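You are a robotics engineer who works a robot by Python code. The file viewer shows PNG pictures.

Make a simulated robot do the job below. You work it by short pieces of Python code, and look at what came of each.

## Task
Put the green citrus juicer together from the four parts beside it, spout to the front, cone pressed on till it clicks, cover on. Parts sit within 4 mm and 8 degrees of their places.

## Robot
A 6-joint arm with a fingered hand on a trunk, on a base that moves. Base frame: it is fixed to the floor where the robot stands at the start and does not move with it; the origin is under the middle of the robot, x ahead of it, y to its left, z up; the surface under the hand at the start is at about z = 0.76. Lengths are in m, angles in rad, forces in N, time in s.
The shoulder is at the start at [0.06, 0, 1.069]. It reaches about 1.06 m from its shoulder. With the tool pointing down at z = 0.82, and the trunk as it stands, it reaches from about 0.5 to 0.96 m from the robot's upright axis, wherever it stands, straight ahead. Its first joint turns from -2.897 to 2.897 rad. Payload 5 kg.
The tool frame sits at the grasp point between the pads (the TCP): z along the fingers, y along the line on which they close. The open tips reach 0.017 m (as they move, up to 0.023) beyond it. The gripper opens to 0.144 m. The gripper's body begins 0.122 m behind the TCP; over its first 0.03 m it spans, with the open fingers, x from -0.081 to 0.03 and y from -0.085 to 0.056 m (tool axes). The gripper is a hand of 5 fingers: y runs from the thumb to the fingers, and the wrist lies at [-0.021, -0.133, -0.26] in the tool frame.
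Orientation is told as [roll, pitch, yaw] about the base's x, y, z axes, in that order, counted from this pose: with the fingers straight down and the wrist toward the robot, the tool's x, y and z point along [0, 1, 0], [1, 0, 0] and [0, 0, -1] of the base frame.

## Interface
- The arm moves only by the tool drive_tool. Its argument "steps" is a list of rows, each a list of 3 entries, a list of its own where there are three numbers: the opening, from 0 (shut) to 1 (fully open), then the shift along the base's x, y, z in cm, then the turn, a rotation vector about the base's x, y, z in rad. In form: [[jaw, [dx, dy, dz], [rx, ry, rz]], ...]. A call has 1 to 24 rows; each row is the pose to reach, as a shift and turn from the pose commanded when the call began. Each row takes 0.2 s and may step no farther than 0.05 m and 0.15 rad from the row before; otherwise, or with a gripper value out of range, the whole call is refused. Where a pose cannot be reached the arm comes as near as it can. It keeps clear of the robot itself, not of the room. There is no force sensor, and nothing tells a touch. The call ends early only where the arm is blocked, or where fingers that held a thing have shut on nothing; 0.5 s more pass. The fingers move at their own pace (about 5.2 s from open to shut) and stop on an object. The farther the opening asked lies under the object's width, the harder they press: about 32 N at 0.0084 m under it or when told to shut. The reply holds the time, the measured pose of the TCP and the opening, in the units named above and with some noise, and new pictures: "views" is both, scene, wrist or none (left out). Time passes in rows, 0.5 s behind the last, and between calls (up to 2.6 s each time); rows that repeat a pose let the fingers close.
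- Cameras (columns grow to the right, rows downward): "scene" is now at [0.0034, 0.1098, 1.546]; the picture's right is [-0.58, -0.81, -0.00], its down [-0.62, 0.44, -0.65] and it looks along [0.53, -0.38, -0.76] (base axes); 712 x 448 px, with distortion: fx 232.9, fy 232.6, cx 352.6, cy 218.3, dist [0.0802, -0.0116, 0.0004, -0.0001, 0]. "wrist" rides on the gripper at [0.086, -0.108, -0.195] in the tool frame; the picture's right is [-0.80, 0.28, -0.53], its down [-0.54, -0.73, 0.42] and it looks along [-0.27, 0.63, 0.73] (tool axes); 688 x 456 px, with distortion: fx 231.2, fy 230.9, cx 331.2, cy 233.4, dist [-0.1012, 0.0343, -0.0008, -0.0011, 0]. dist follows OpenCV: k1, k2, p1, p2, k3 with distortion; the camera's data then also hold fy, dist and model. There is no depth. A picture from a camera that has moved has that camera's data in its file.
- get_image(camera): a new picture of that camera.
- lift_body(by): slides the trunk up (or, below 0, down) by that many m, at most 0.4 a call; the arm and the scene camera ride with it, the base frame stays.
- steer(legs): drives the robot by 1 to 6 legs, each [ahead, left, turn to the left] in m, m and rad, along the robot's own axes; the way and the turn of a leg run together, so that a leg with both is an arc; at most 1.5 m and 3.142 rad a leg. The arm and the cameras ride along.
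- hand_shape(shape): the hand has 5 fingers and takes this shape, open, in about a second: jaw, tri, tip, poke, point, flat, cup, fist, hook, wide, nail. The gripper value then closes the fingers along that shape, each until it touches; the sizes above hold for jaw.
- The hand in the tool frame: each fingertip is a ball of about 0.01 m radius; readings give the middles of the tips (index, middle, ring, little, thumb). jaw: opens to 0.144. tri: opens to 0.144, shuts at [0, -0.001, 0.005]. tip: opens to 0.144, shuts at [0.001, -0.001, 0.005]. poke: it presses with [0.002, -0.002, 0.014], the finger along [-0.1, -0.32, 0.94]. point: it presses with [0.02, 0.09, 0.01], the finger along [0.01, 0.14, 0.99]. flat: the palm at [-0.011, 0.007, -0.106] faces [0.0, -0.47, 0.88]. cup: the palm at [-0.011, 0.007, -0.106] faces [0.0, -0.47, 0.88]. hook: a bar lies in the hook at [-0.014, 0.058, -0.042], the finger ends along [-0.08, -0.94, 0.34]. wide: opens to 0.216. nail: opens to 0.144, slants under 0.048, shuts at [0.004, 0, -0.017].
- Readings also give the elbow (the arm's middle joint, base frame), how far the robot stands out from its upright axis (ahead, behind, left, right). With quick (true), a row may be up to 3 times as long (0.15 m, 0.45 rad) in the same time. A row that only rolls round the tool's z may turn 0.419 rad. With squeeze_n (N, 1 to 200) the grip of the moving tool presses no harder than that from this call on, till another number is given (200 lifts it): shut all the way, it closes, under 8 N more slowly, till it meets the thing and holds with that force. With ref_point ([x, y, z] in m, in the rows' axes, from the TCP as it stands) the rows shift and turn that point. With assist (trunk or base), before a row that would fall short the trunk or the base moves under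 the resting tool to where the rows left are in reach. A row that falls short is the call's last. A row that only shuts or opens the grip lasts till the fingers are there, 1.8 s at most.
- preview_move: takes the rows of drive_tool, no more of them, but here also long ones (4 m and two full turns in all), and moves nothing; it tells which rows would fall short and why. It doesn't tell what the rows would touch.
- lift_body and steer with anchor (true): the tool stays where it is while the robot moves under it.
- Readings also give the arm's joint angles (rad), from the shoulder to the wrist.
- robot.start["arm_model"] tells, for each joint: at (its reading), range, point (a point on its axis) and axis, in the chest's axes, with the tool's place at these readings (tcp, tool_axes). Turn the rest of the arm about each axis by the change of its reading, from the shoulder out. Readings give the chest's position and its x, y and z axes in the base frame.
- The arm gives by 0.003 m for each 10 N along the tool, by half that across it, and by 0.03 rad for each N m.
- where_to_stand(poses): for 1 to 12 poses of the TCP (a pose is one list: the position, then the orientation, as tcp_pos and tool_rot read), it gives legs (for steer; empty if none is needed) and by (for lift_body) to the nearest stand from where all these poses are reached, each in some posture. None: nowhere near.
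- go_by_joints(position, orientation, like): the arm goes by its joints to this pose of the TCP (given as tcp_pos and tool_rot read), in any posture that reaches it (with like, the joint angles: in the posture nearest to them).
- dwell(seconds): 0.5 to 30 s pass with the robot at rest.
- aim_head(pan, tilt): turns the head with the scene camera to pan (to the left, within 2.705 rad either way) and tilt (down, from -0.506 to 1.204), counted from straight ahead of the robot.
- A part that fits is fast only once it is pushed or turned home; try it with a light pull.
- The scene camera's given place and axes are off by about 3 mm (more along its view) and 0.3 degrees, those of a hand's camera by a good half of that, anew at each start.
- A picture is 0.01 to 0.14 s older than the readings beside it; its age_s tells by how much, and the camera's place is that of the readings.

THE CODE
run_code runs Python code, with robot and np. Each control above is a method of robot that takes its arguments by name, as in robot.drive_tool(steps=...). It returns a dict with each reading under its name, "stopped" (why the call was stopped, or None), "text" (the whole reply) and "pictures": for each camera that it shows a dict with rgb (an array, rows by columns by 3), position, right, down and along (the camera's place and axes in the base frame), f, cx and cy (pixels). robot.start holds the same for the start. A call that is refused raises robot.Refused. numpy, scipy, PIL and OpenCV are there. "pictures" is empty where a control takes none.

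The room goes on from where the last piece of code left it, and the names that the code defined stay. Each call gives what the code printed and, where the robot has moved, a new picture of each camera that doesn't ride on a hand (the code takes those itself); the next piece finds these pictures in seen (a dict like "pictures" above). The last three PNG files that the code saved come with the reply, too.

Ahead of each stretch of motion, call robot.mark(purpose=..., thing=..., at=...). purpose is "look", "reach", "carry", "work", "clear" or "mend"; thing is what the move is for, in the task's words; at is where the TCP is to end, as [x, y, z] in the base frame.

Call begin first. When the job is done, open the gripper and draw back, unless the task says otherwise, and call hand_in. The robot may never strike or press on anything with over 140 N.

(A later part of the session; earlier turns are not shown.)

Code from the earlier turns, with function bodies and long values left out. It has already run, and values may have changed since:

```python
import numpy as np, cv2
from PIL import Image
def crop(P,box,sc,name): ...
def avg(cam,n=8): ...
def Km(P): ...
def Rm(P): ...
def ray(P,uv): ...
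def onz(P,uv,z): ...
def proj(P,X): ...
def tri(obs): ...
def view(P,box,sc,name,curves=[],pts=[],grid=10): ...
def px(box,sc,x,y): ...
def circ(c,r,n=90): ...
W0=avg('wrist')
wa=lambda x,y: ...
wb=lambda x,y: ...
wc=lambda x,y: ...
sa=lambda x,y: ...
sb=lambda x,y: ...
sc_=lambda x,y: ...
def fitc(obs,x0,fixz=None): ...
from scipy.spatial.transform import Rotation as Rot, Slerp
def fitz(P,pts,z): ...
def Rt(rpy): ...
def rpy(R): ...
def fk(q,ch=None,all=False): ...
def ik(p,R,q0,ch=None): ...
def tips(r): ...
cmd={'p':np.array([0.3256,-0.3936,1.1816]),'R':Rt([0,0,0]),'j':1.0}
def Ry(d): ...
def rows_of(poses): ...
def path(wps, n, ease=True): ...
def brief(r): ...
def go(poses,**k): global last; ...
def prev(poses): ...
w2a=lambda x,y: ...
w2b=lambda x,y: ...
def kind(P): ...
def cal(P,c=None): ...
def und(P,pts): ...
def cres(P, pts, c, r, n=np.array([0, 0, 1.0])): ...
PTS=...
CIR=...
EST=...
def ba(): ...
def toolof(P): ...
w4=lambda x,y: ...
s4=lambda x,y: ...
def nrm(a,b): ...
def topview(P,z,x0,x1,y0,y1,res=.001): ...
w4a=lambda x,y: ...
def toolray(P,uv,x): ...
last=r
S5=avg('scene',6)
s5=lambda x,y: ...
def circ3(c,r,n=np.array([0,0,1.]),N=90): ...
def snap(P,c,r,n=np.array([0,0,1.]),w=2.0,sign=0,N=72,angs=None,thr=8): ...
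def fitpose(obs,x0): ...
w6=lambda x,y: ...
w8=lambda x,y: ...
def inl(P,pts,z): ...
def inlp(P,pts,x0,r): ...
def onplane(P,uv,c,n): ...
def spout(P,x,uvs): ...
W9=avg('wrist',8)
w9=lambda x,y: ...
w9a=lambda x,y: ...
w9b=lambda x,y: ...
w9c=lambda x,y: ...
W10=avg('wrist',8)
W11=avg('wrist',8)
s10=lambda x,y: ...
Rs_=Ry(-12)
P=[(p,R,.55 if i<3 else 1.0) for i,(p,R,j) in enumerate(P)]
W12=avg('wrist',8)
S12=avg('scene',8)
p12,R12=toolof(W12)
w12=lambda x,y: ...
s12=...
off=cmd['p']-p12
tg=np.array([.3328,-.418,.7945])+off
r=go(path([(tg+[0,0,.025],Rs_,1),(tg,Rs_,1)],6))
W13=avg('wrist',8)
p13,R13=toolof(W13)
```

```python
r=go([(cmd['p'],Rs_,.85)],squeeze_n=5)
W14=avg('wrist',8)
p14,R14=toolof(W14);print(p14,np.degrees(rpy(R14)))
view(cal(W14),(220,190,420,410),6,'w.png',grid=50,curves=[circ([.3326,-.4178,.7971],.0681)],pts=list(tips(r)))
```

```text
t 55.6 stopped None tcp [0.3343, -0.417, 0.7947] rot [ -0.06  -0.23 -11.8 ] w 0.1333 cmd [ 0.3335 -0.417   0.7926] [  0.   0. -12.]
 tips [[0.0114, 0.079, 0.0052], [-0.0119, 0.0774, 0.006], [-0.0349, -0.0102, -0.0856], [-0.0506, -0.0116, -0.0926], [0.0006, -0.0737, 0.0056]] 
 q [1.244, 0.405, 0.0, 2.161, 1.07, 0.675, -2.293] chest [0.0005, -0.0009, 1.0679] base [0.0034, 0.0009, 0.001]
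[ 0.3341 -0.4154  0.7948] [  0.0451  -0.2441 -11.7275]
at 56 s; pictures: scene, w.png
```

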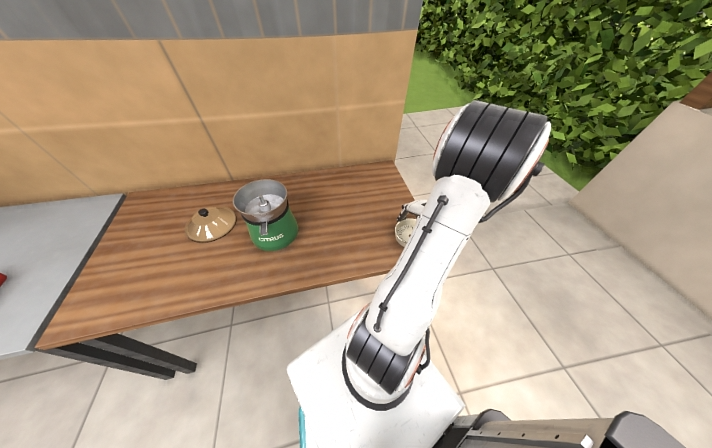

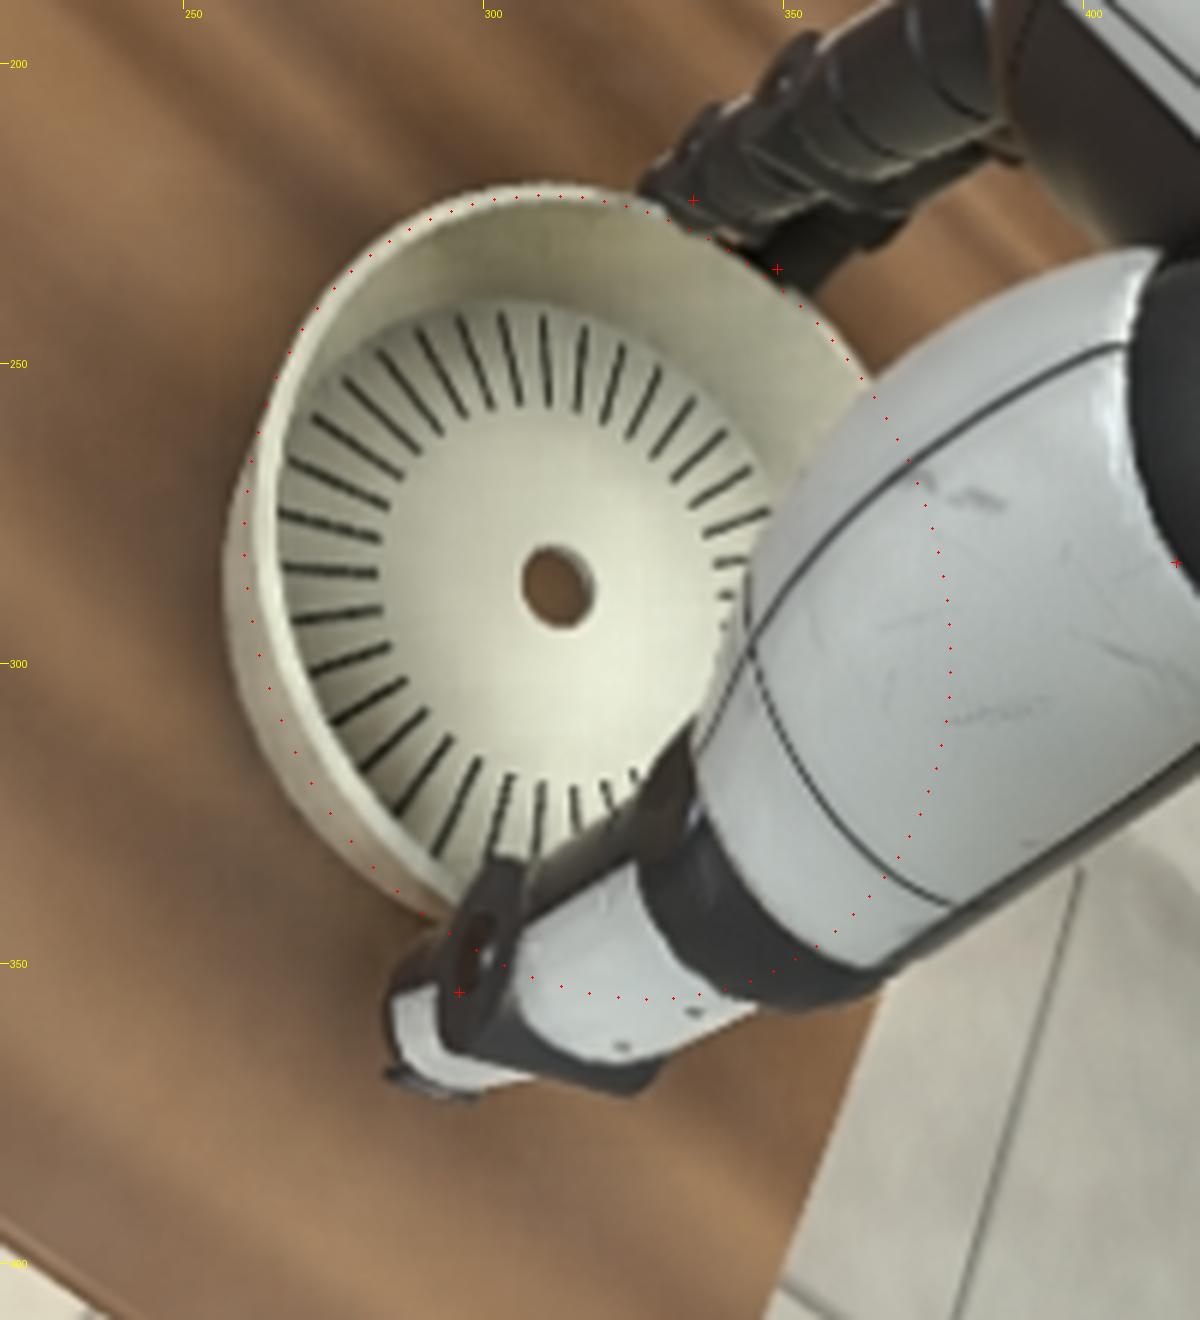

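```python
robot.mark(purpose='carry',thing='strainer',at=[.678,.03,.982])
r=go(path([(cmd['p']+[.001,.001,.025],Rs_,.85)],3))
W15=avg('wrist',8)
p15,R15=toolof(W15);print(p15,np.degrees(rpy(R15)))
view(cal(W15),(220,190,420,410),6,'w.png',grid=50,curves=[circ(p15-p14+[.3326,-.4178,.7971],.0681)],pts=list(tips(r)))
```

```text
t 56.7 stopped None tcp [0.3345, -0.4142, 0.8195] rot [ -0.06  -0.11 -11.92] w 0.1325 cmd [ 0.3345 -0.416   0.8176] [  0.   0. -12.]
 tips [[0.0117, 0.0783, 0.0054], [-0.0119, 0.0774, 0.006], [-0.0357, -0.0077, -0.0908], [-0.0517, -0.0085, -0.0986], [0.0006, -0.0737, 0.0056]] 
 q [1.243, 0.346, 0.0, 2.164, 0.986, 0.696, -2.203] chest [0.0005, -0.0009, 1.0679] base [0.0034, 0.0009, 0.001]
[ 0.3345 -0.4151  0.8198] [ -0.0921  -0.1418 -11.7676]
at 57 s; pictures: scene, w.png
```

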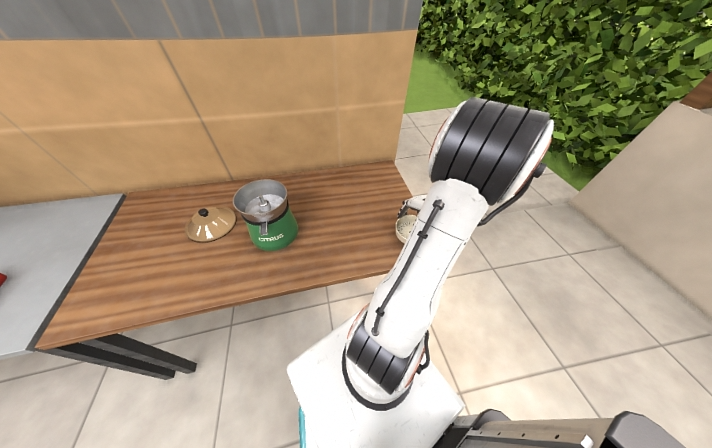

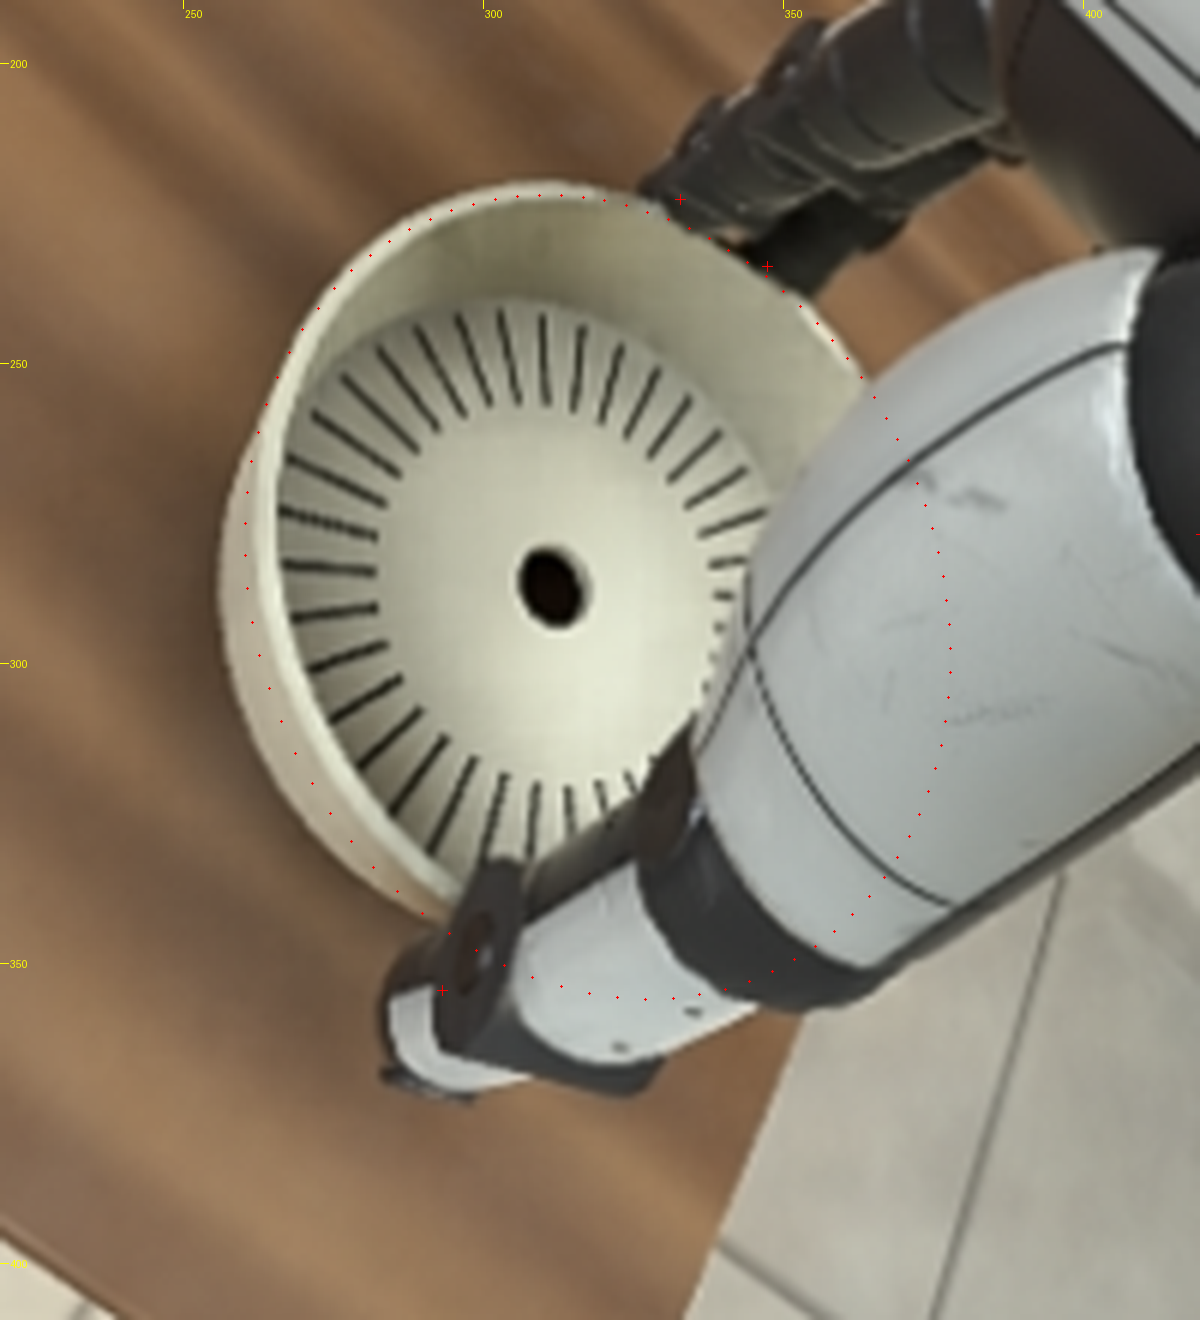

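```python
W15b=avg('wrist',8)
print('creep',np.abs(W15b['rgb'][225:340,260:340].astype(float)-W15['rgb'][225:340,260:340]).mean())
# slot ends on the strainer's floor give its pose
so12=[w12(*p) for p in [(176,621),(183,572),(197,525),(218,485),(247,453),(282,427),(320,407),(357,393),(396,388),(435,391),(473,398),(508,413),(544,433),(574,459),(602,491),(623,524),(641,562),(654,601),(661,642),(663,684),(656,725),(449,913),(404,914),(359,902),(314,881),(275,850),(242,811),(215,767),(195,721),(181,672)]]
zf=EST['shole'][2]+.001
print(fitz(cal(W12),so12,zf));RS=fitz(cal(W12),so12,zf)[0][3]
so15=[w12(*p) for p in [(312,410),(342,373),(378,346),(417,326),(458,314),(500,310),(543,314),(584,324),(622,343),(659,367),(691,396),(721,430),(747,468),(767,512)]]
si12=[w12(*p) for p in [(275,627),(278,597),(286,567),(299,541),(317,520),(337,501),(359,487),(384,477),(410,473),(436,473),(464,478),(489,487),(511,502),(532,519),(551,539),(567,563),(577,586),(584,613),(588,640),(588,667),(584,696),(575,724),(561,746),(545,768),(525,786),(502,799),(475,810),(446,812),(417,810),(389,801),(361,788),(336,770),(315,746),(298,721),(286,691),(277,659)]]
print(fitz(cal(W12),si12,zf));RI=fitz(cal(W12),si12,zf)[0][3]
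si15=[w12(*p) for p in [(378,607),(376,572),(379,537),(387,505),(401,477),(418,452),(440,431),(464,417),(491,407),(519,404),(547,405),(575,412),(602,423),(627,438),(650,458),(671,482),(689,508),(702,536),(709,566),(714,596),(386,643),(402,677),(422,708),(446,736),(474,757),(505,773),(538,781),(568,785),(600,781)]]
sr15=[w12(*p) for p in [(253,470),(275,380),(330,283),(420,208),(540,180),(640,200),(850,345),(258,610),(300,740),(370,845),(440,910)]]
x15,e=fitpose([(cal(W15),sr15,0,.0679),(cal(W15),so15,zf-.7971,RS),(cal(W15),si15,zf-.7971,RI)],np.r_[p15+[0,0,.002],0,0]);n15=nrm(*x15[3:]);print(x15,e)
hole_t=R15.T@(x15[:3]-.034*n15-p15);print('hole bottom in tool',hole_t,'n',R15.T@n15)
```

```text
creep 0.3621014492753623
(array([ 0.3322, -0.4172,  0.7669,  0.055 ]), np.float64(0.00039592642816881464))
(array([ 0.3318, -0.4173,  0.7669,  0.0357]), np.float64(0.0001500824723548806))
[ 0.335  -0.4167  0.8226 -0.0087 -0.0219] 0.23073672091480046
hole bottom in tool [-0.0007  0.0009  0.0312] n [-0.0249 -0.0016 -0.9997]
at 57 s; pictures: none, as the robot has not moved
```

```python
nt=R15.T@n15
def level(R,nt):
    n=R@nt; return Rot.from_rotvec(np.cross(n,[0,0,1.])).as_matrix()@R
Rq=level(Ry(-25),nt);C=np.array([.6792,.0305,0]);off=np.array([0,-.0008,-.0014])
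pt=C+[0,0,.979]-Rq@hole_t+off;print(pt)
P=path([(np.array([.375,-.375,.90]),Ry(-14),.85),(np.array([.54,-.17,1.015]),level(Ry(-20),nt),.85),(pt+[-.018,-.024,.018],Rq,.85),(pt,Rq,.85)],24)
r=go(P)
W16=avg('wrist',8);S16=avg('scene',8)
p16,R16=toolof(W16);print(p16,np.degrees(rpy(R16)),'hole',p16+R16@hole_t)
view(cal(W16),(200,170,420,410),5.5,'w.png',grid=50,curves=[circ([.679,.0305,.9755],.0857)],pts=[EST['tip']])
view(cal(W16),(295,270,330,305),24,'a.png',grid=10,pts=[EST['tip']])
```

```text
[0.6791 0.0314 1.0088]
t 62.6 stopped None tcp [0.6788, 0.0326, 1.01] rot [ -1.09   0.11 -24.69] w 0.1328 cmd [0.6791 0.0314 1.0088] [ -1.42   0.09 -25.  ]
 tips [[0.0117, 0.0783, 0.0054], [-0.0119, 0.0764, 0.0064], [-0.0356, -0.0071, -0.0905], [-0.0531, -0.0082, -0.0974], [-0.0003, -0.0749, 0.003]] 
 q [-0.145, 0.192, 0.0, 1.81, -0.78, 0.778, 0.744] chest [0.0003, 0.0003, 1.0682] base [0.0034, 0.0009, 0.001]
[0.6793 0.0306 1.0102] [ -1.1133   0.0983 -24.753 ] hole [0.6795 0.0291 0.979 ]
at 63 s; pictures: scene, w.png, a.png
```

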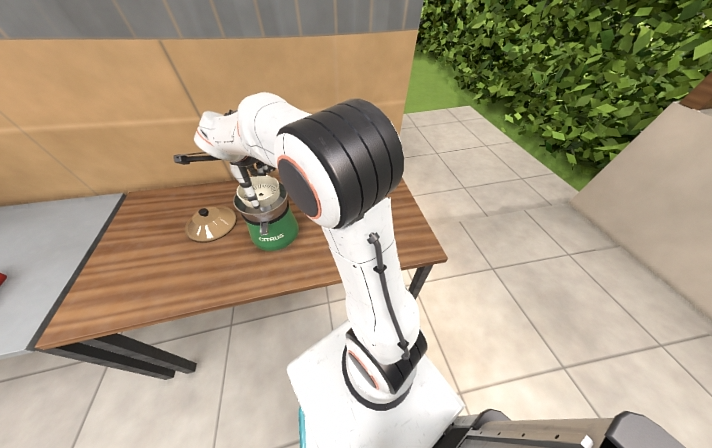

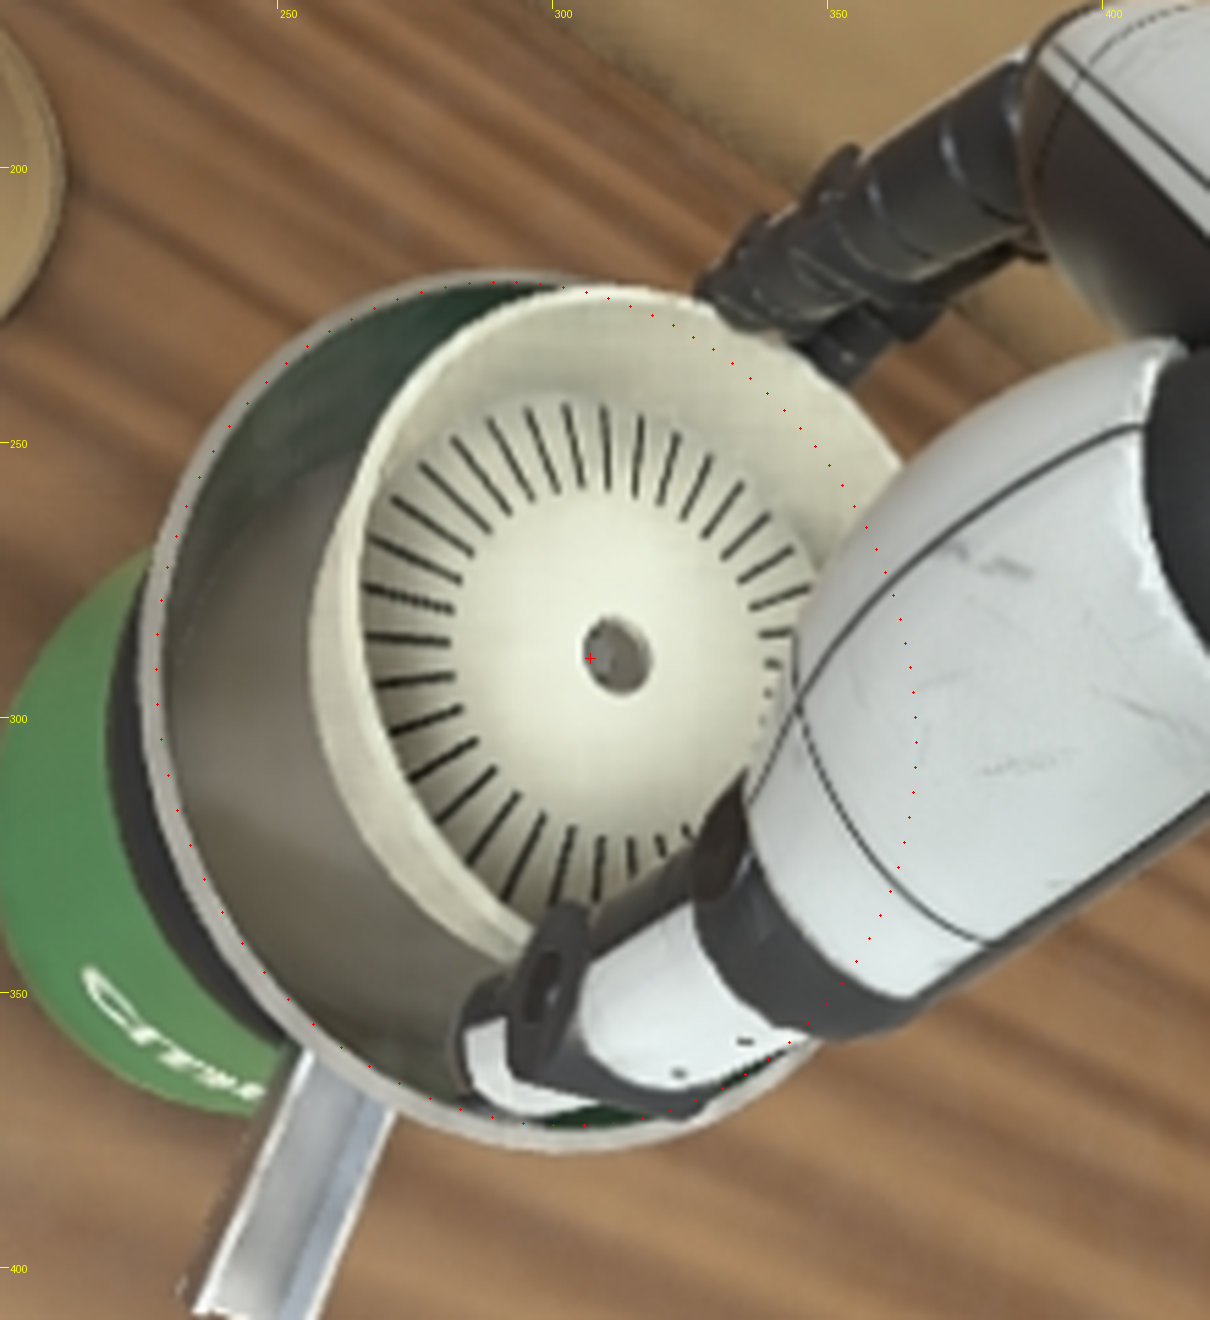

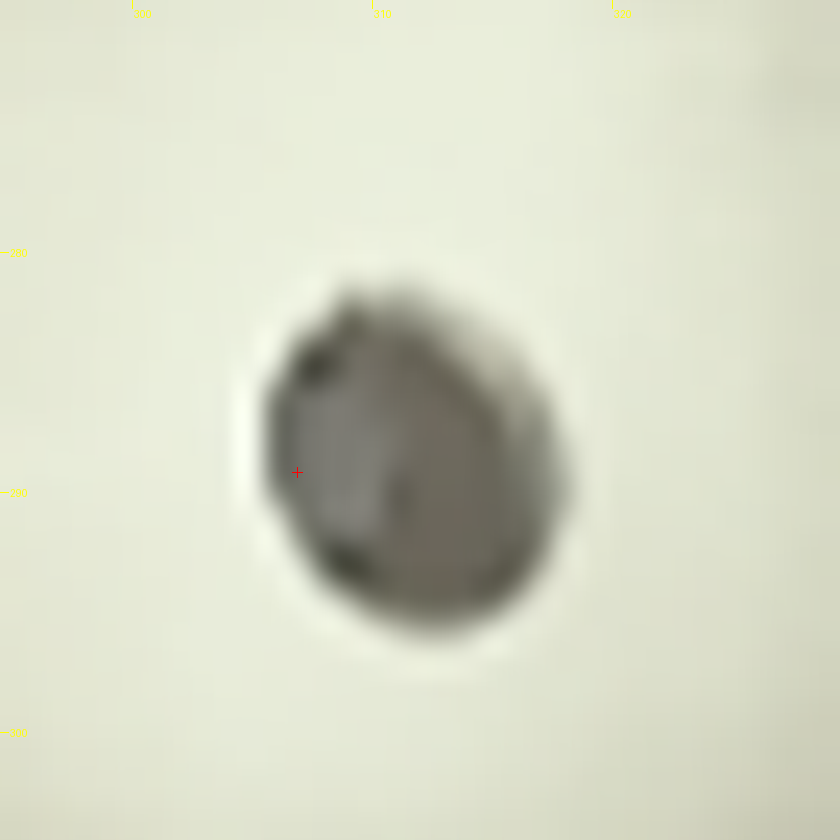

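```python
w16=lambda x,y:px((200,170),5.5,x,y)
so16=[w16(*p) for p in [(391,495),(420,462),(453,437),(490,417),(528,408),(566,403),(604,406),(642,415),(678,432),(711,455),(743,481),(770,512),(794,547),(810,586)]]
si16=[w16(*p) for p in [(450,642),(454,610),(462,581),(474,554),(491,532),(512,514),(533,501),(558,493),(583,489),(608,491),(636,497),(660,506),(683,521),(704,539),(723,559),(739,582),(750,608),(760,636),(764,663),(455,676),(462,708),(476,740),(495,767),(519,793),(545,813),(573,826),(602,836),(631,838),(659,834)]]
sr16=[w16(*p) for p in [(340,540),(357,465),(405,380),(490,311),(600,283),(695,300),(880,435),(345,680),(382,800),(445,893),(505,953)]]
x16,e=fitpose([(cal(W16),sr16,0,.0679),(cal(W16),so16,zf-.7971,RS),(cal(W16),si16,zf-.7971,RI)],np.r_[p16+[0,0,.002],0,0]);n16=nrm(*x16[3:]);print(x16,e,'hole bottom',x16[:3]-.034*n16)
print('hole top',onplane(cal(W16),(311.8,288.9),x16[:3]+(zf-.7971)*n16,n16),'tip',onz(cal(W16),(307.2,288.8),.9729))
b=inl(W16,snap(W16,[.679,.0305,.9755],.0857,w=3,sign=1,angs=[(-20,210)]),.9755);print(len(b),fitz(cal(W16),b,.9755))
print(tips(r))
```

```text
[0.6783 0.0292 1.0122 0.0087 0.002 ] 0.26089900229779023 hole bottom [0.678  0.0291 0.9782]
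hole top [0.6775 0.0294 0.9819] tip [0.6797 0.0302 0.9729]
40 (array([0.6787, 0.0292, 0.9755, 0.0861]), np.float64(8.543922491639567e-05))
[[ 0.7548  0.0104  1.0042]
 [ 0.7432 -0.0102  1.0037]
 [ 0.6584  0.0047  1.1012]
 [ 0.6501 -0.0106  1.1084]
 [ 0.6106  0.0636  1.0072]]
at 63 s; pictures: none, as the robot has not moved
```

```python
c=cmd['p']+[.0014,.001,0]
r=go([(c+[0,0,-.001],Rq,.85),(c+[0,0,-.004],Rq,.85),(c+[0,0,-.008],Rq,.85),(c+[0,0,-.013],Rq,.85),(c+[0,0,-.0175],Rq,.85),(c+[0,0,-.020],Rq,.85)])
W17=avg('wrist',8);S17=avg('scene',8)
p17,R17=toolof(W17);print(p17,np.degrees(rpy(R17)))
view(cal(W17),(200,170,420,410),5.5,'w.png',grid=50,curves=[circ([.679,.0305,.9755],.0857),circ3(x16[:3]+p17-p16,.0679,n16)],pts=[EST['tip']])
```

```text
t 64.3 stopped None tcp [0.6809, 0.0317, 0.9898] rot [ -1.55   0.34 -24.87] w 0.1328 cmd [0.6805 0.0324 0.9888] [ -1.42   0.09 -25.  ]
 tips [[0.0117, 0.0783, 0.0054], [-0.0119, 0.0764, 0.0064], [-0.0356, -0.0071, -0.0905], [-0.0531, -0.0082, -0.0974], [-0.0003, -0.0749, 0.003]] 
 q [-0.15, 0.222, 0.0, 1.824, -0.81, 0.749, 0.794] chest [0.0004, 0.0002, 1.0682] base [0.0034, 0.0009, 0.001]
[0.6808 0.0328 0.9888] [ -1.5846   0.2841 -24.7273]
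at 64 s; pictures: scene, w.png
```

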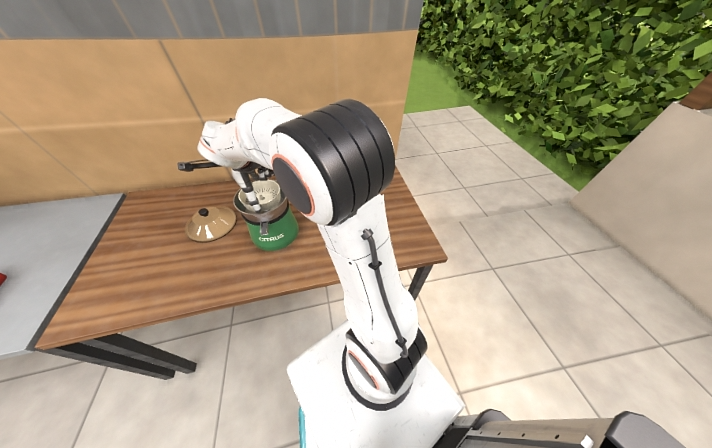

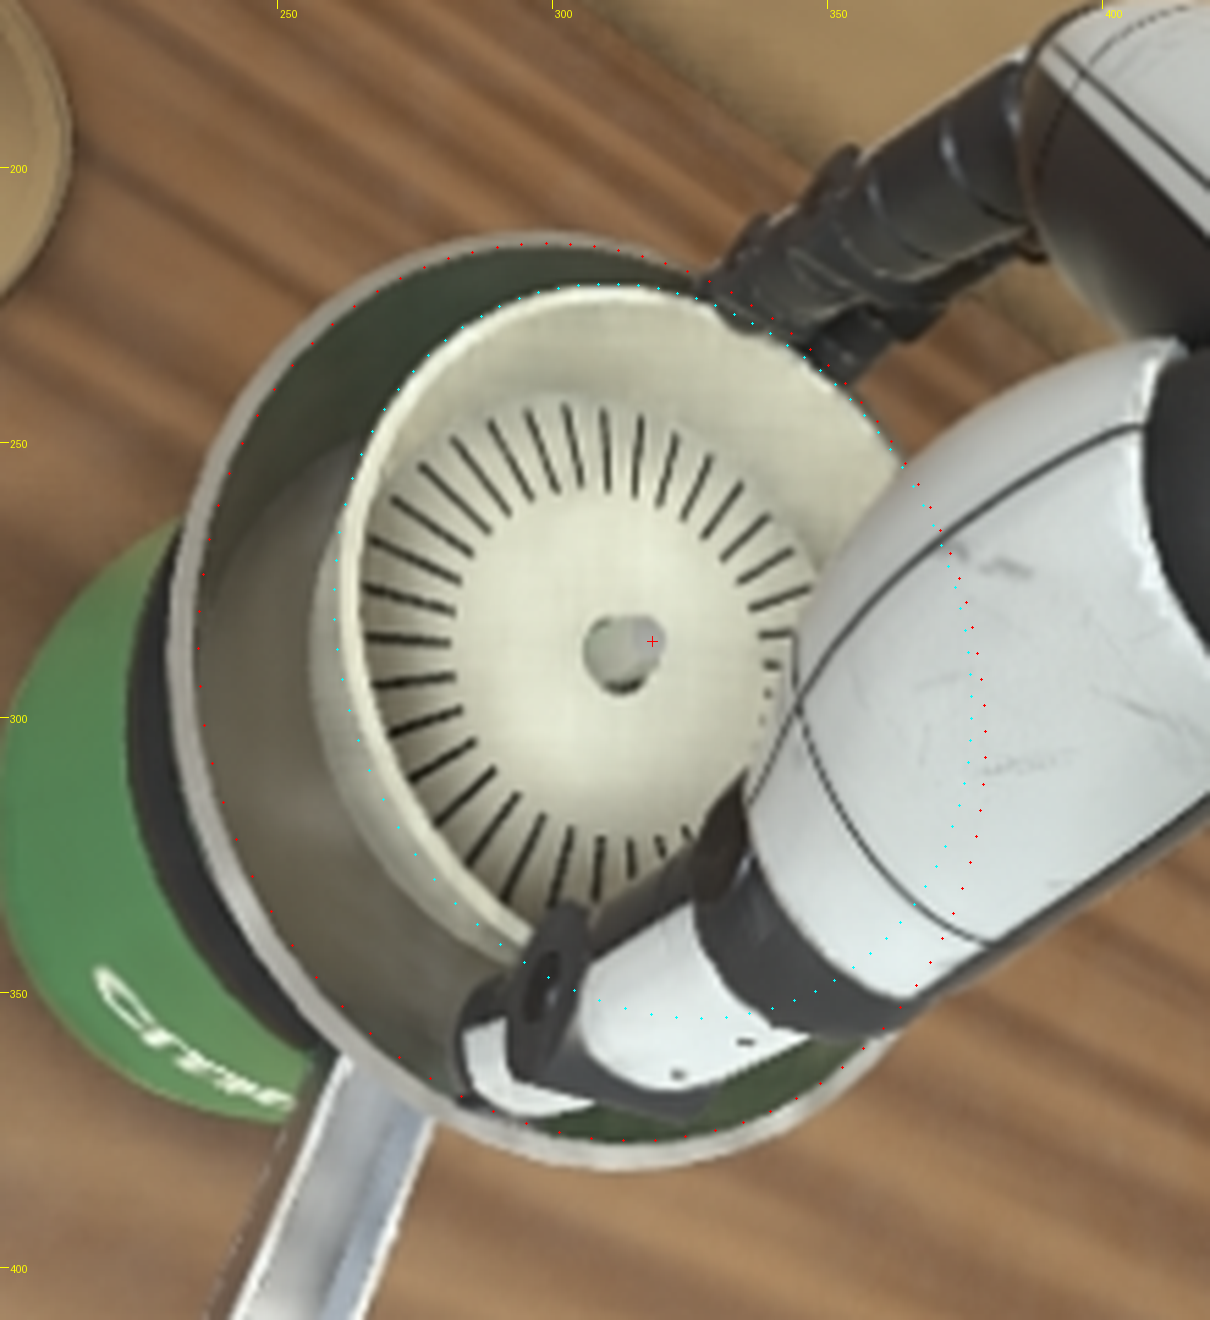

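```python
robot.mark(purpose='clear',thing='strainer',at=[.68,.032,1.03])
c=cmd['p'].copy()
r=go([(c,Rq,.95),(c+[0,0,.001],Rq,1),(c+[0,0,.003],Rq,1),(c+[0,0,.006],Rq,1)])
W18=avg('wrist',8);S18=avg('scene',8)
p18,R18=toolof(W18);print(p18,np.degrees(rpy(R18)))
view(cal(W18),(200,170,420,410),5.5,'w.png',grid=50,curves=[circ([.679,.0305,.9755],.0857),circ([.6792,.0305,.9726],.0679)],pts=[EST['tip']])
ims=[view(cal(P_),(int(u)-25,int(v)-25,int(u)+25,int(v)+25),8,None) for P_ in [W0,W9,W10,W11] for u,v in proj(cal(P_),[.865,-.065,.79])]
Image.fromarray(np.hstack([np.array(i) for i in ims])).save('a.png')
print([proj(cal(P_),[.865,-.065,.79]).astype(int)-25 for P_ in [W0,W9,W10,W11]])
```

```text
t 65.6 stopped None tcp [0.679, 0.033, 0.997] rot [ -1.55   0.34 -24.87] w 0.1428 cmd [0.6805 0.0324 0.9948] [ -1.42   0.09 -25.  ]
 tips [[0.0118, 0.0804, 0.0048], [-0.0119, 0.0829, 0.0061], [-0.0347, -0.0095, -0.0799], [-0.0518, -0.0099, -0.0901], [-0.0003, -0.0831, 0.0033]] 
 q [-0.152, 0.213, 0.0, 1.817, -0.805, 0.763, 0.778] chest [0.0003, 0.0003, 1.0682] base [0.0034, 0.0009, 0.001]
[0.6794 0.0333 0.9966] [ -1.6195   0.2919 -24.7799]
[array([[210, 104]]), array([[188, 152]]), array([[257, 180]]), array([[259, 170]])]
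at 66 s; pictures: scene, w.png, a.png
```

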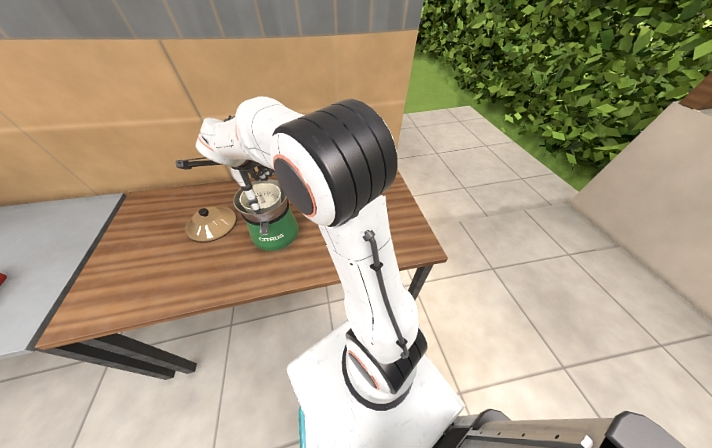

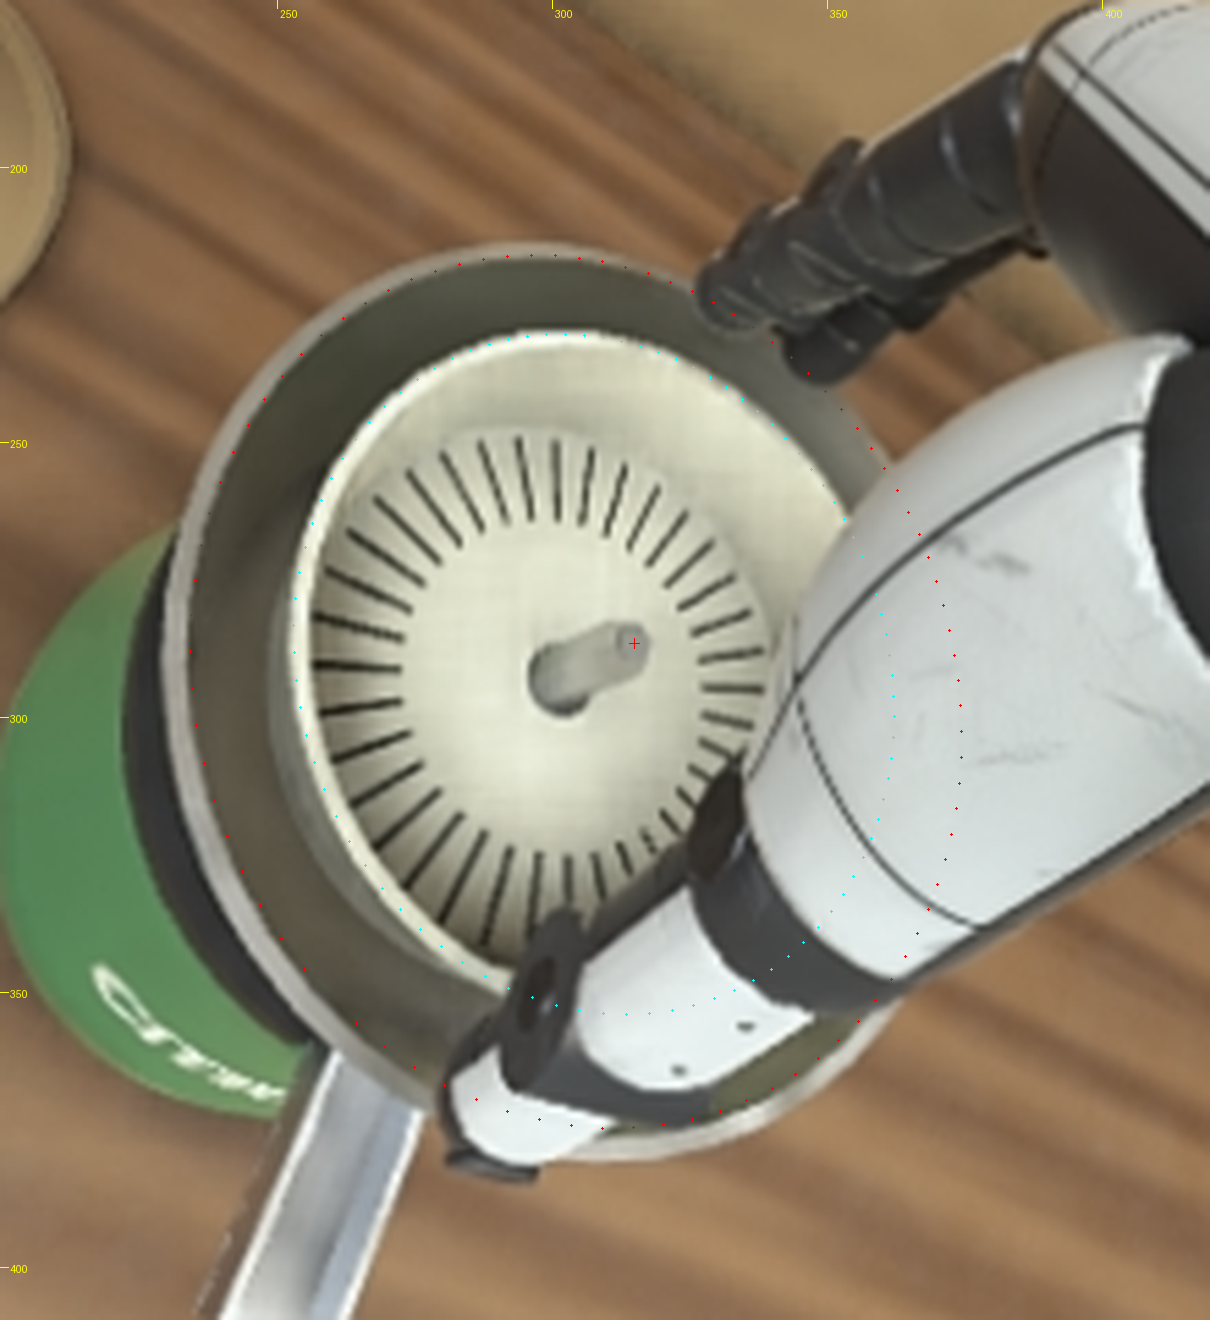

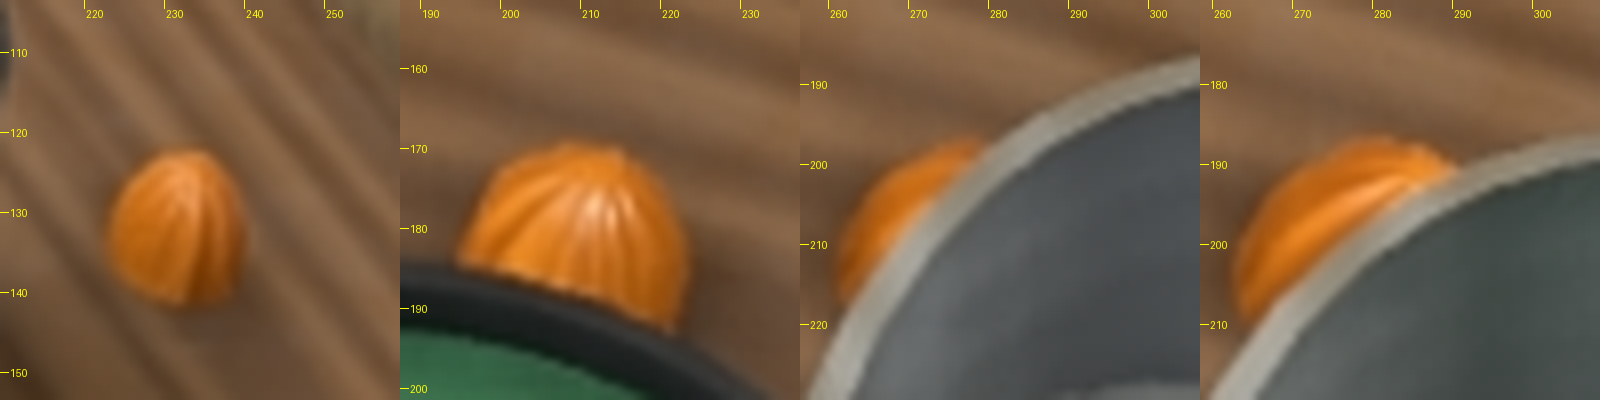

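```python
apex,e=tri([(cal(W0),(234,123.3)),(cal(W9),(212.3,171.5))]);print(apex,e)
print(fitz(cal(W0),[wa(*p) for p in [(906,750),(925,795),(985,822),(1030,805),(1048,760)]],.764))
def segs(q):
    p,R,ps=fk(q,all=True)
    T=lambda v:p+R@np.array(v)
    return {'fore':(ps[4],ps[5],.06),'wrist':(ps[5],T([-.021,-.075,-.184]),.05),'palm':(T([-.021,-.075,-.184]),T([-.021,.03,-.11]),.05),
     'cam':(T([.088,-.118,-.208]),T([.088,-.118,-.208]),.033),'brk':(T([.088,-.118,-.208]),T([0,-.085,-.195]),.012),'thumb':(T([0,-.055,-.14]),T([0,-.055,0]),.025)}
def clear(q,top=.976):
    out={}
    for k,(a,b,r) in segs(q).items():
        X=a+np.outer(np.linspace(0,1,30),b-a);dr=np.maximum(np.linalg.norm(X[:,:2]-[.679,.03],axis=1)-.09,0);dz=np.maximum(X[:,2]-top,0)
        out[k]=round(float(np.min(np.hypot(dr,dz))-r),3)
        out['wall']=min(out.get('wall',9),round(float(np.min(.99-X[:,:2]@[.92,-.392])-r),3))
    return out
pc=np.r_[apex[:2],.782]
for y in [-90,-80,-70,-60,40,45,50,55,60,65]:
    q,e=ik(pc,Ry(y),[0,1,0,1,-1,1,1] if y<0 else [.2,1,0,1,.4,1,-1.5]);print(y,q.round(2),round(e,4),clear(q))
def drawarm(P_,q,box,sc,name):
    cs=[]
    for k,(a,b,r) in segs(q).items():
        for t in np.linspace(0,1,3):
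            X=a+t*(b-a);v=X-P_['position'];cs.append(circ3(X,r,v/np.linalg.norm(v),40))
    return view(cal(P_),box,sc,name,curves=cs,grid=50)
drawarm(S18,last['joint angles'],(160,80,340,260),6,'a.png');drawarm(S5,[0.565,0.11,0.0,2.283,0.565,1.079,-2.414],(280,140,420,280),7,'b.png')
```

```text
[ 0.8569 -0.0562  0.8182] [array([ 0.42, -0.29]), array([-0.24,  0.83])]
(array([ 0.8585, -0.0589,  0.764 ,  0.0318]), np.float64(0.002636179688168079))
-90 [-0.1   1.49  0.    0.21 -1.22  1.82  1.16] 0.0085 {'fore': 0.014, 'wall': 0.122, 'wrist': 0.007, 'palm': 0.007, 'cam': 0.135, 'brk': 0.066, 'thumb': 0.057}
-80 [-0.09  1.31  0.    0.55 -1.12  1.54  1.23] 0.0 {'fore': 0.018, 'wall': 0.131, 'wrist': 0.002, 'palm': 0.005, 'cam': 0.126, 'brk': 0.061, 'thumb': 0.056}
-70 [-0.08  1.18  0.    0.8  -1.07  1.29  1.26] 0.0 {'fore': 0.011, 'wall': 0.124, 'wrist': -0.011, 'palm': -0.005, 'cam': 0.105, 'brk': 0.047, 'thumb': 0.048}
-60 [-0.07  1.09  0.    0.96 -1.04  1.08  1.24] 0.0 {'fore': 0.006, 'wall': 0.118, 'wrist': -0.022, 'palm': -0.014, 'cam': 0.082, 'brk': 0.034, 'thumb': 0.04}
40 [ 0.22  1.14  0.    0.87  0.44  0.98 -1.58] 0.0 {'fore': 0.068, 'wall': 0.097, 'wrist': 0.061, 'palm': 0.062, 'cam': -0.016, 'brk': 0.005, 'thumb': 0.067}
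45 [ 0.23  1.19  0.    0.78  0.4   1.09 -1.66] 0.0 {'fore': 0.073, 'wall': 0.099, 'wrist': 0.068, 'palm': 0.068, 'cam': -0.007, 'brk': 0.014, 'thumb': 0.072}
50 [ 0.23  1.25  0.    0.66  0.35  1.2  -1.74] 0.0 {'fore': 0.075, 'wall': 0.101, 'wrist': 0.074, 'palm': 0.073, 'cam': 0.005, 'brk': 0.026, 'thumb': 0.077}
55 [ 0.24  1.34  0.    0.5   0.29  1.34 -1.81] 0.0 {'fore': 0.073, 'wall': 0.103, 'wrist': 0.081, 'palm': 0.076, 'cam': 0.017, 'brk': 0.038, 'thumb': 0.082}
60 [ 0.24  1.49  0.    0.21  0.19  1.54 -1.87] 0.0023 {'fore': 0.062, 'wall': 0.107, 'wrist': 0.084, 'palm': 0.076, 'cam': 0.027, 'brk': 0.048, 'thumb': 0.084}
65 [ 0.24  1.49  0.    0.21  0.18  1.58 -1.96] 0.0107 {'fore': 0.063, 'wall': 0.117, 'wrist': 0.081, 'palm': 0.068, 'cam': 0.034, 'brk': 0.055, 'thumb': 0.081}
at 66 s; pictures: a.png, b.png
```

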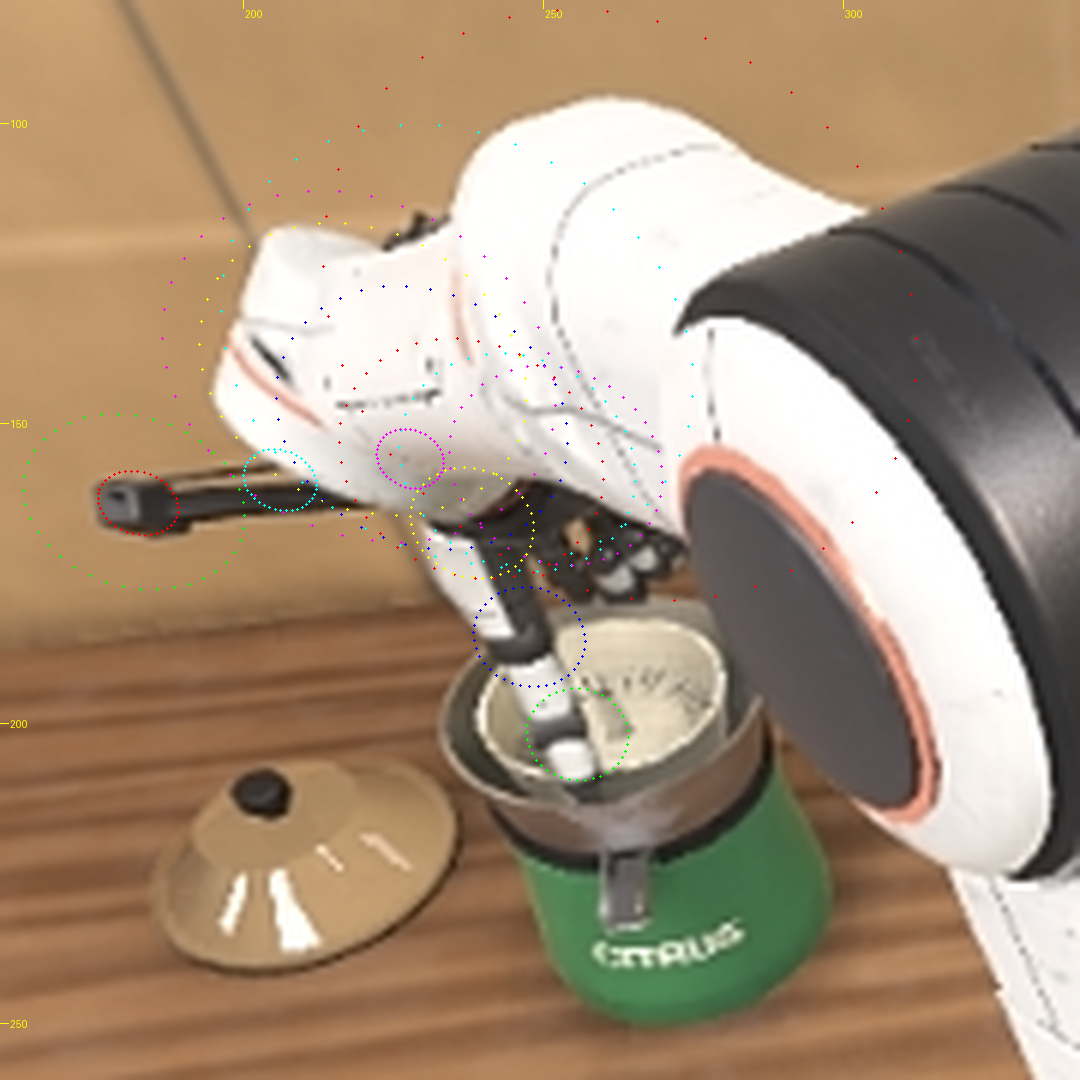

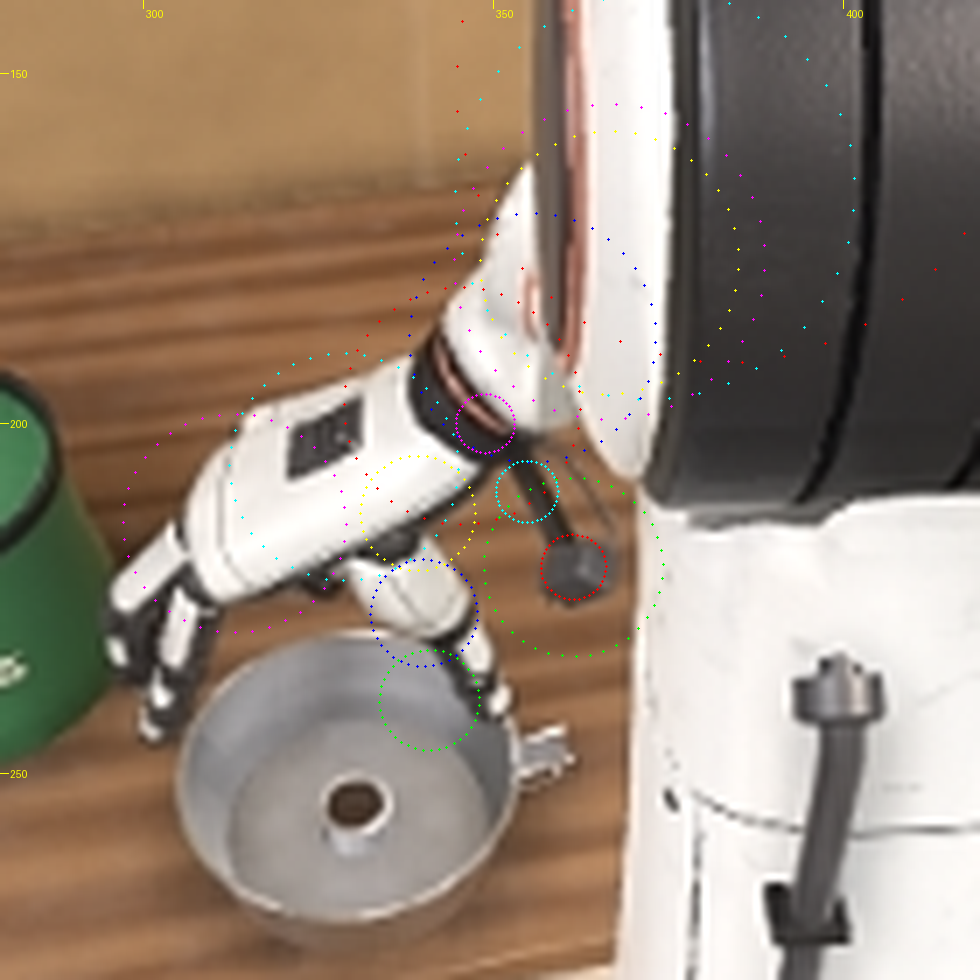

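```python
def segs(q):
    p,R,ps=fk(q,all=True)
    T=lambda v:p+R@np.array(v)
    return {'fore':(ps[4],ps[5],.06),'wrist':(ps[5],T([-.021,-.075,-.184]),.05),'palm':(T([-.021,-.075,-.184]),T([-.021,.03,-.11]),.05),
     'cam':(T([.088,-.116,-.205]),T([.088,-.116,-.205]),.02),'thumb':(T([0,-.06,-.14]),T([0,-.07,0]),.02),'fing':(T([0,.06,-.08]),T([0,.07,-.003]),.022)}
def checkpath(P,top=.976,step=1):
    q=last['joint angles']
    for p_,R_,j in P[::step]:
        q,e=ik(p_,R_,q);cl=clear(q,top);k=min(cl,key=cl.get);print(p_.round(3),round(np.degrees(rpy(R_))[2]),q.round(2),round(e,4),k,cl[k])
Rc=Ry(52);pc=np.array([.8575,-.057,0])
P=path([(np.array([.695,.022,1.025]),Ry(-16),.95),(np.array([.795,-.035,1.02]),Ry(32),.7),(pc+[-.008,-.002,.94],Ry(50),.6),(pc+[0,0,.86],Rc,.6)],17)
checkpath(P);prev(P)
```

```text
[0.683 0.031 1.001] -23 [-0.14  0.21  0.    1.81 -0.77  0.74  0.73] 0.0 thumb 0.005
[0.688 0.027 1.016] -20 [-0.11  0.2   0.    1.79 -0.67  0.72  0.59] 0.0 thumb 0.02
[0.697 0.021 1.025] -15 [-0.07  0.2   0.    1.76 -0.53  0.68  0.39] 0.0 thumb 0.029
[0.708 0.014 1.025] -9 [-0.02  0.23  0.    1.73 -0.37  0.64  0.15] 0.0 thumb 0.029
[0.72  0.006 1.025] -3 [ 0.02  0.26  0.    1.69 -0.19  0.64 -0.12] 0.0 thumb 0.029
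[ 0.732 -0.001  1.024] 4 [ 0.06  0.3   0.    1.63 -0.03  0.66 -0.38] 0.0 thumb 0.028
[ 0.744 -0.008  1.024] 10 [ 0.09  0.36  0.    1.56  0.1   0.72 -0.63] 0.0 thumb 0.028
[ 0.758 -0.016  1.023] 16 [ 0.13  0.42  0.    1.48  0.19  0.79 -0.85] 0.0 thumb 0.027
[ 0.772 -0.023  1.022] 22 [ 0.16  0.49  0.    1.37  0.24  0.89 -1.04] 0.0 thumb 0.026
[ 0.787 -0.031  1.021] 29 [ 0.18  0.57  0.    1.25  0.25  1.01 -1.2 ] 0.0 thumb 0.027
[ 0.804 -0.039  1.016] 35 [ 0.2   0.67  0.    1.1   0.25  1.14 -1.36] 0.0 thumb 0.036
[ 0.827 -0.05   0.99 ] 43 [ 0.23  0.84  0.    0.88  0.23  1.29 -1.53] 0.0 thumb 0.051
[ 0.846 -0.058  0.954] 49 [ 0.24  1.02  0.    0.65  0.2   1.42 -1.65] 0.0 thumb 0.075
[ 0.853 -0.059  0.921] 51 [ 0.24  1.11  0.    0.58  0.21  1.44 -1.69] 0.0 thumb 0.083
[ 0.856 -0.058  0.89 ] 52 [ 0.24  1.16  0.    0.56  0.22  1.41 -1.71] 0.0 thumb 0.085
[ 0.857 -0.058  0.87 ] 52 [ 0.24  1.18  0.    0.57  0.24  1.39 -1.73] 0.0 palm 0.082
[ 0.858 -0.057  0.86 ] 52 [ 0.24  1.19  0.    0.58  0.25  1.37 -1.73] 0.0 cam 0.078
every row is in reach
fingertips at the last pose, as now bent (base frame): [[0.897, 0.014, 0.857], [0.917, 0.001, 0.856], [0.878, -0.086, 0.942], [0.892, -0.096, 0.952], [0.806, -0.122, 0.859]]
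at 66 s; pictures: scene
```

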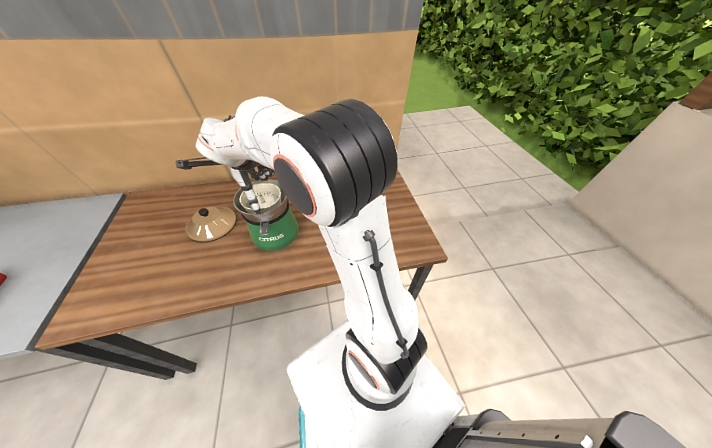

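```python
robot.mark(purpose='reach',thing='cone',at=list(pc+[0,0,.782]))
r=go(P)
W19=avg('wrist',8);S19=avg('scene',8)
p19,R19=toolof(W19);print(p19,np.degrees(rpy(R19)))
view(cal(W19),(0,0,688,456),2,'w.png',grid=50,curves=[circ([.679,.0305,.9755],.0857)],pts=[EST['tip']])
view(cal(W19),(260,260,330,330),15,'a.png',grid=10,curves=[circ(pc+[0,0,.763],.032,40)],pts=[apex])
```

```text
t 70.1 stopped None tcp [0.8549, -0.0558, 0.8614] rot [-0.23  0.17 52.02] w 0.0861 cmd [ 0.8575 -0.057   0.86  ] [ 0.  0. 52.]
 tips [[0.0113, 0.0546, 0.0051], [-0.0121, 0.0536, 0.0055], [-0.0346, -0.0098, -0.078], [-0.0519, -0.0119, -0.0881], [-0.0004, -0.0546, 0.004]] 
 q [0.234, 1.161, 0.0, 0.627, 0.264, 1.344, -1.735] chest [0.0017, -0.0002, 1.0684] base [0.0034, 0.0009, 0.001]
[ 0.8564 -0.0573  0.8611] [-0.1629  0.1447 52.0353]
at 70 s; pictures: scene, w.png, a.png
```

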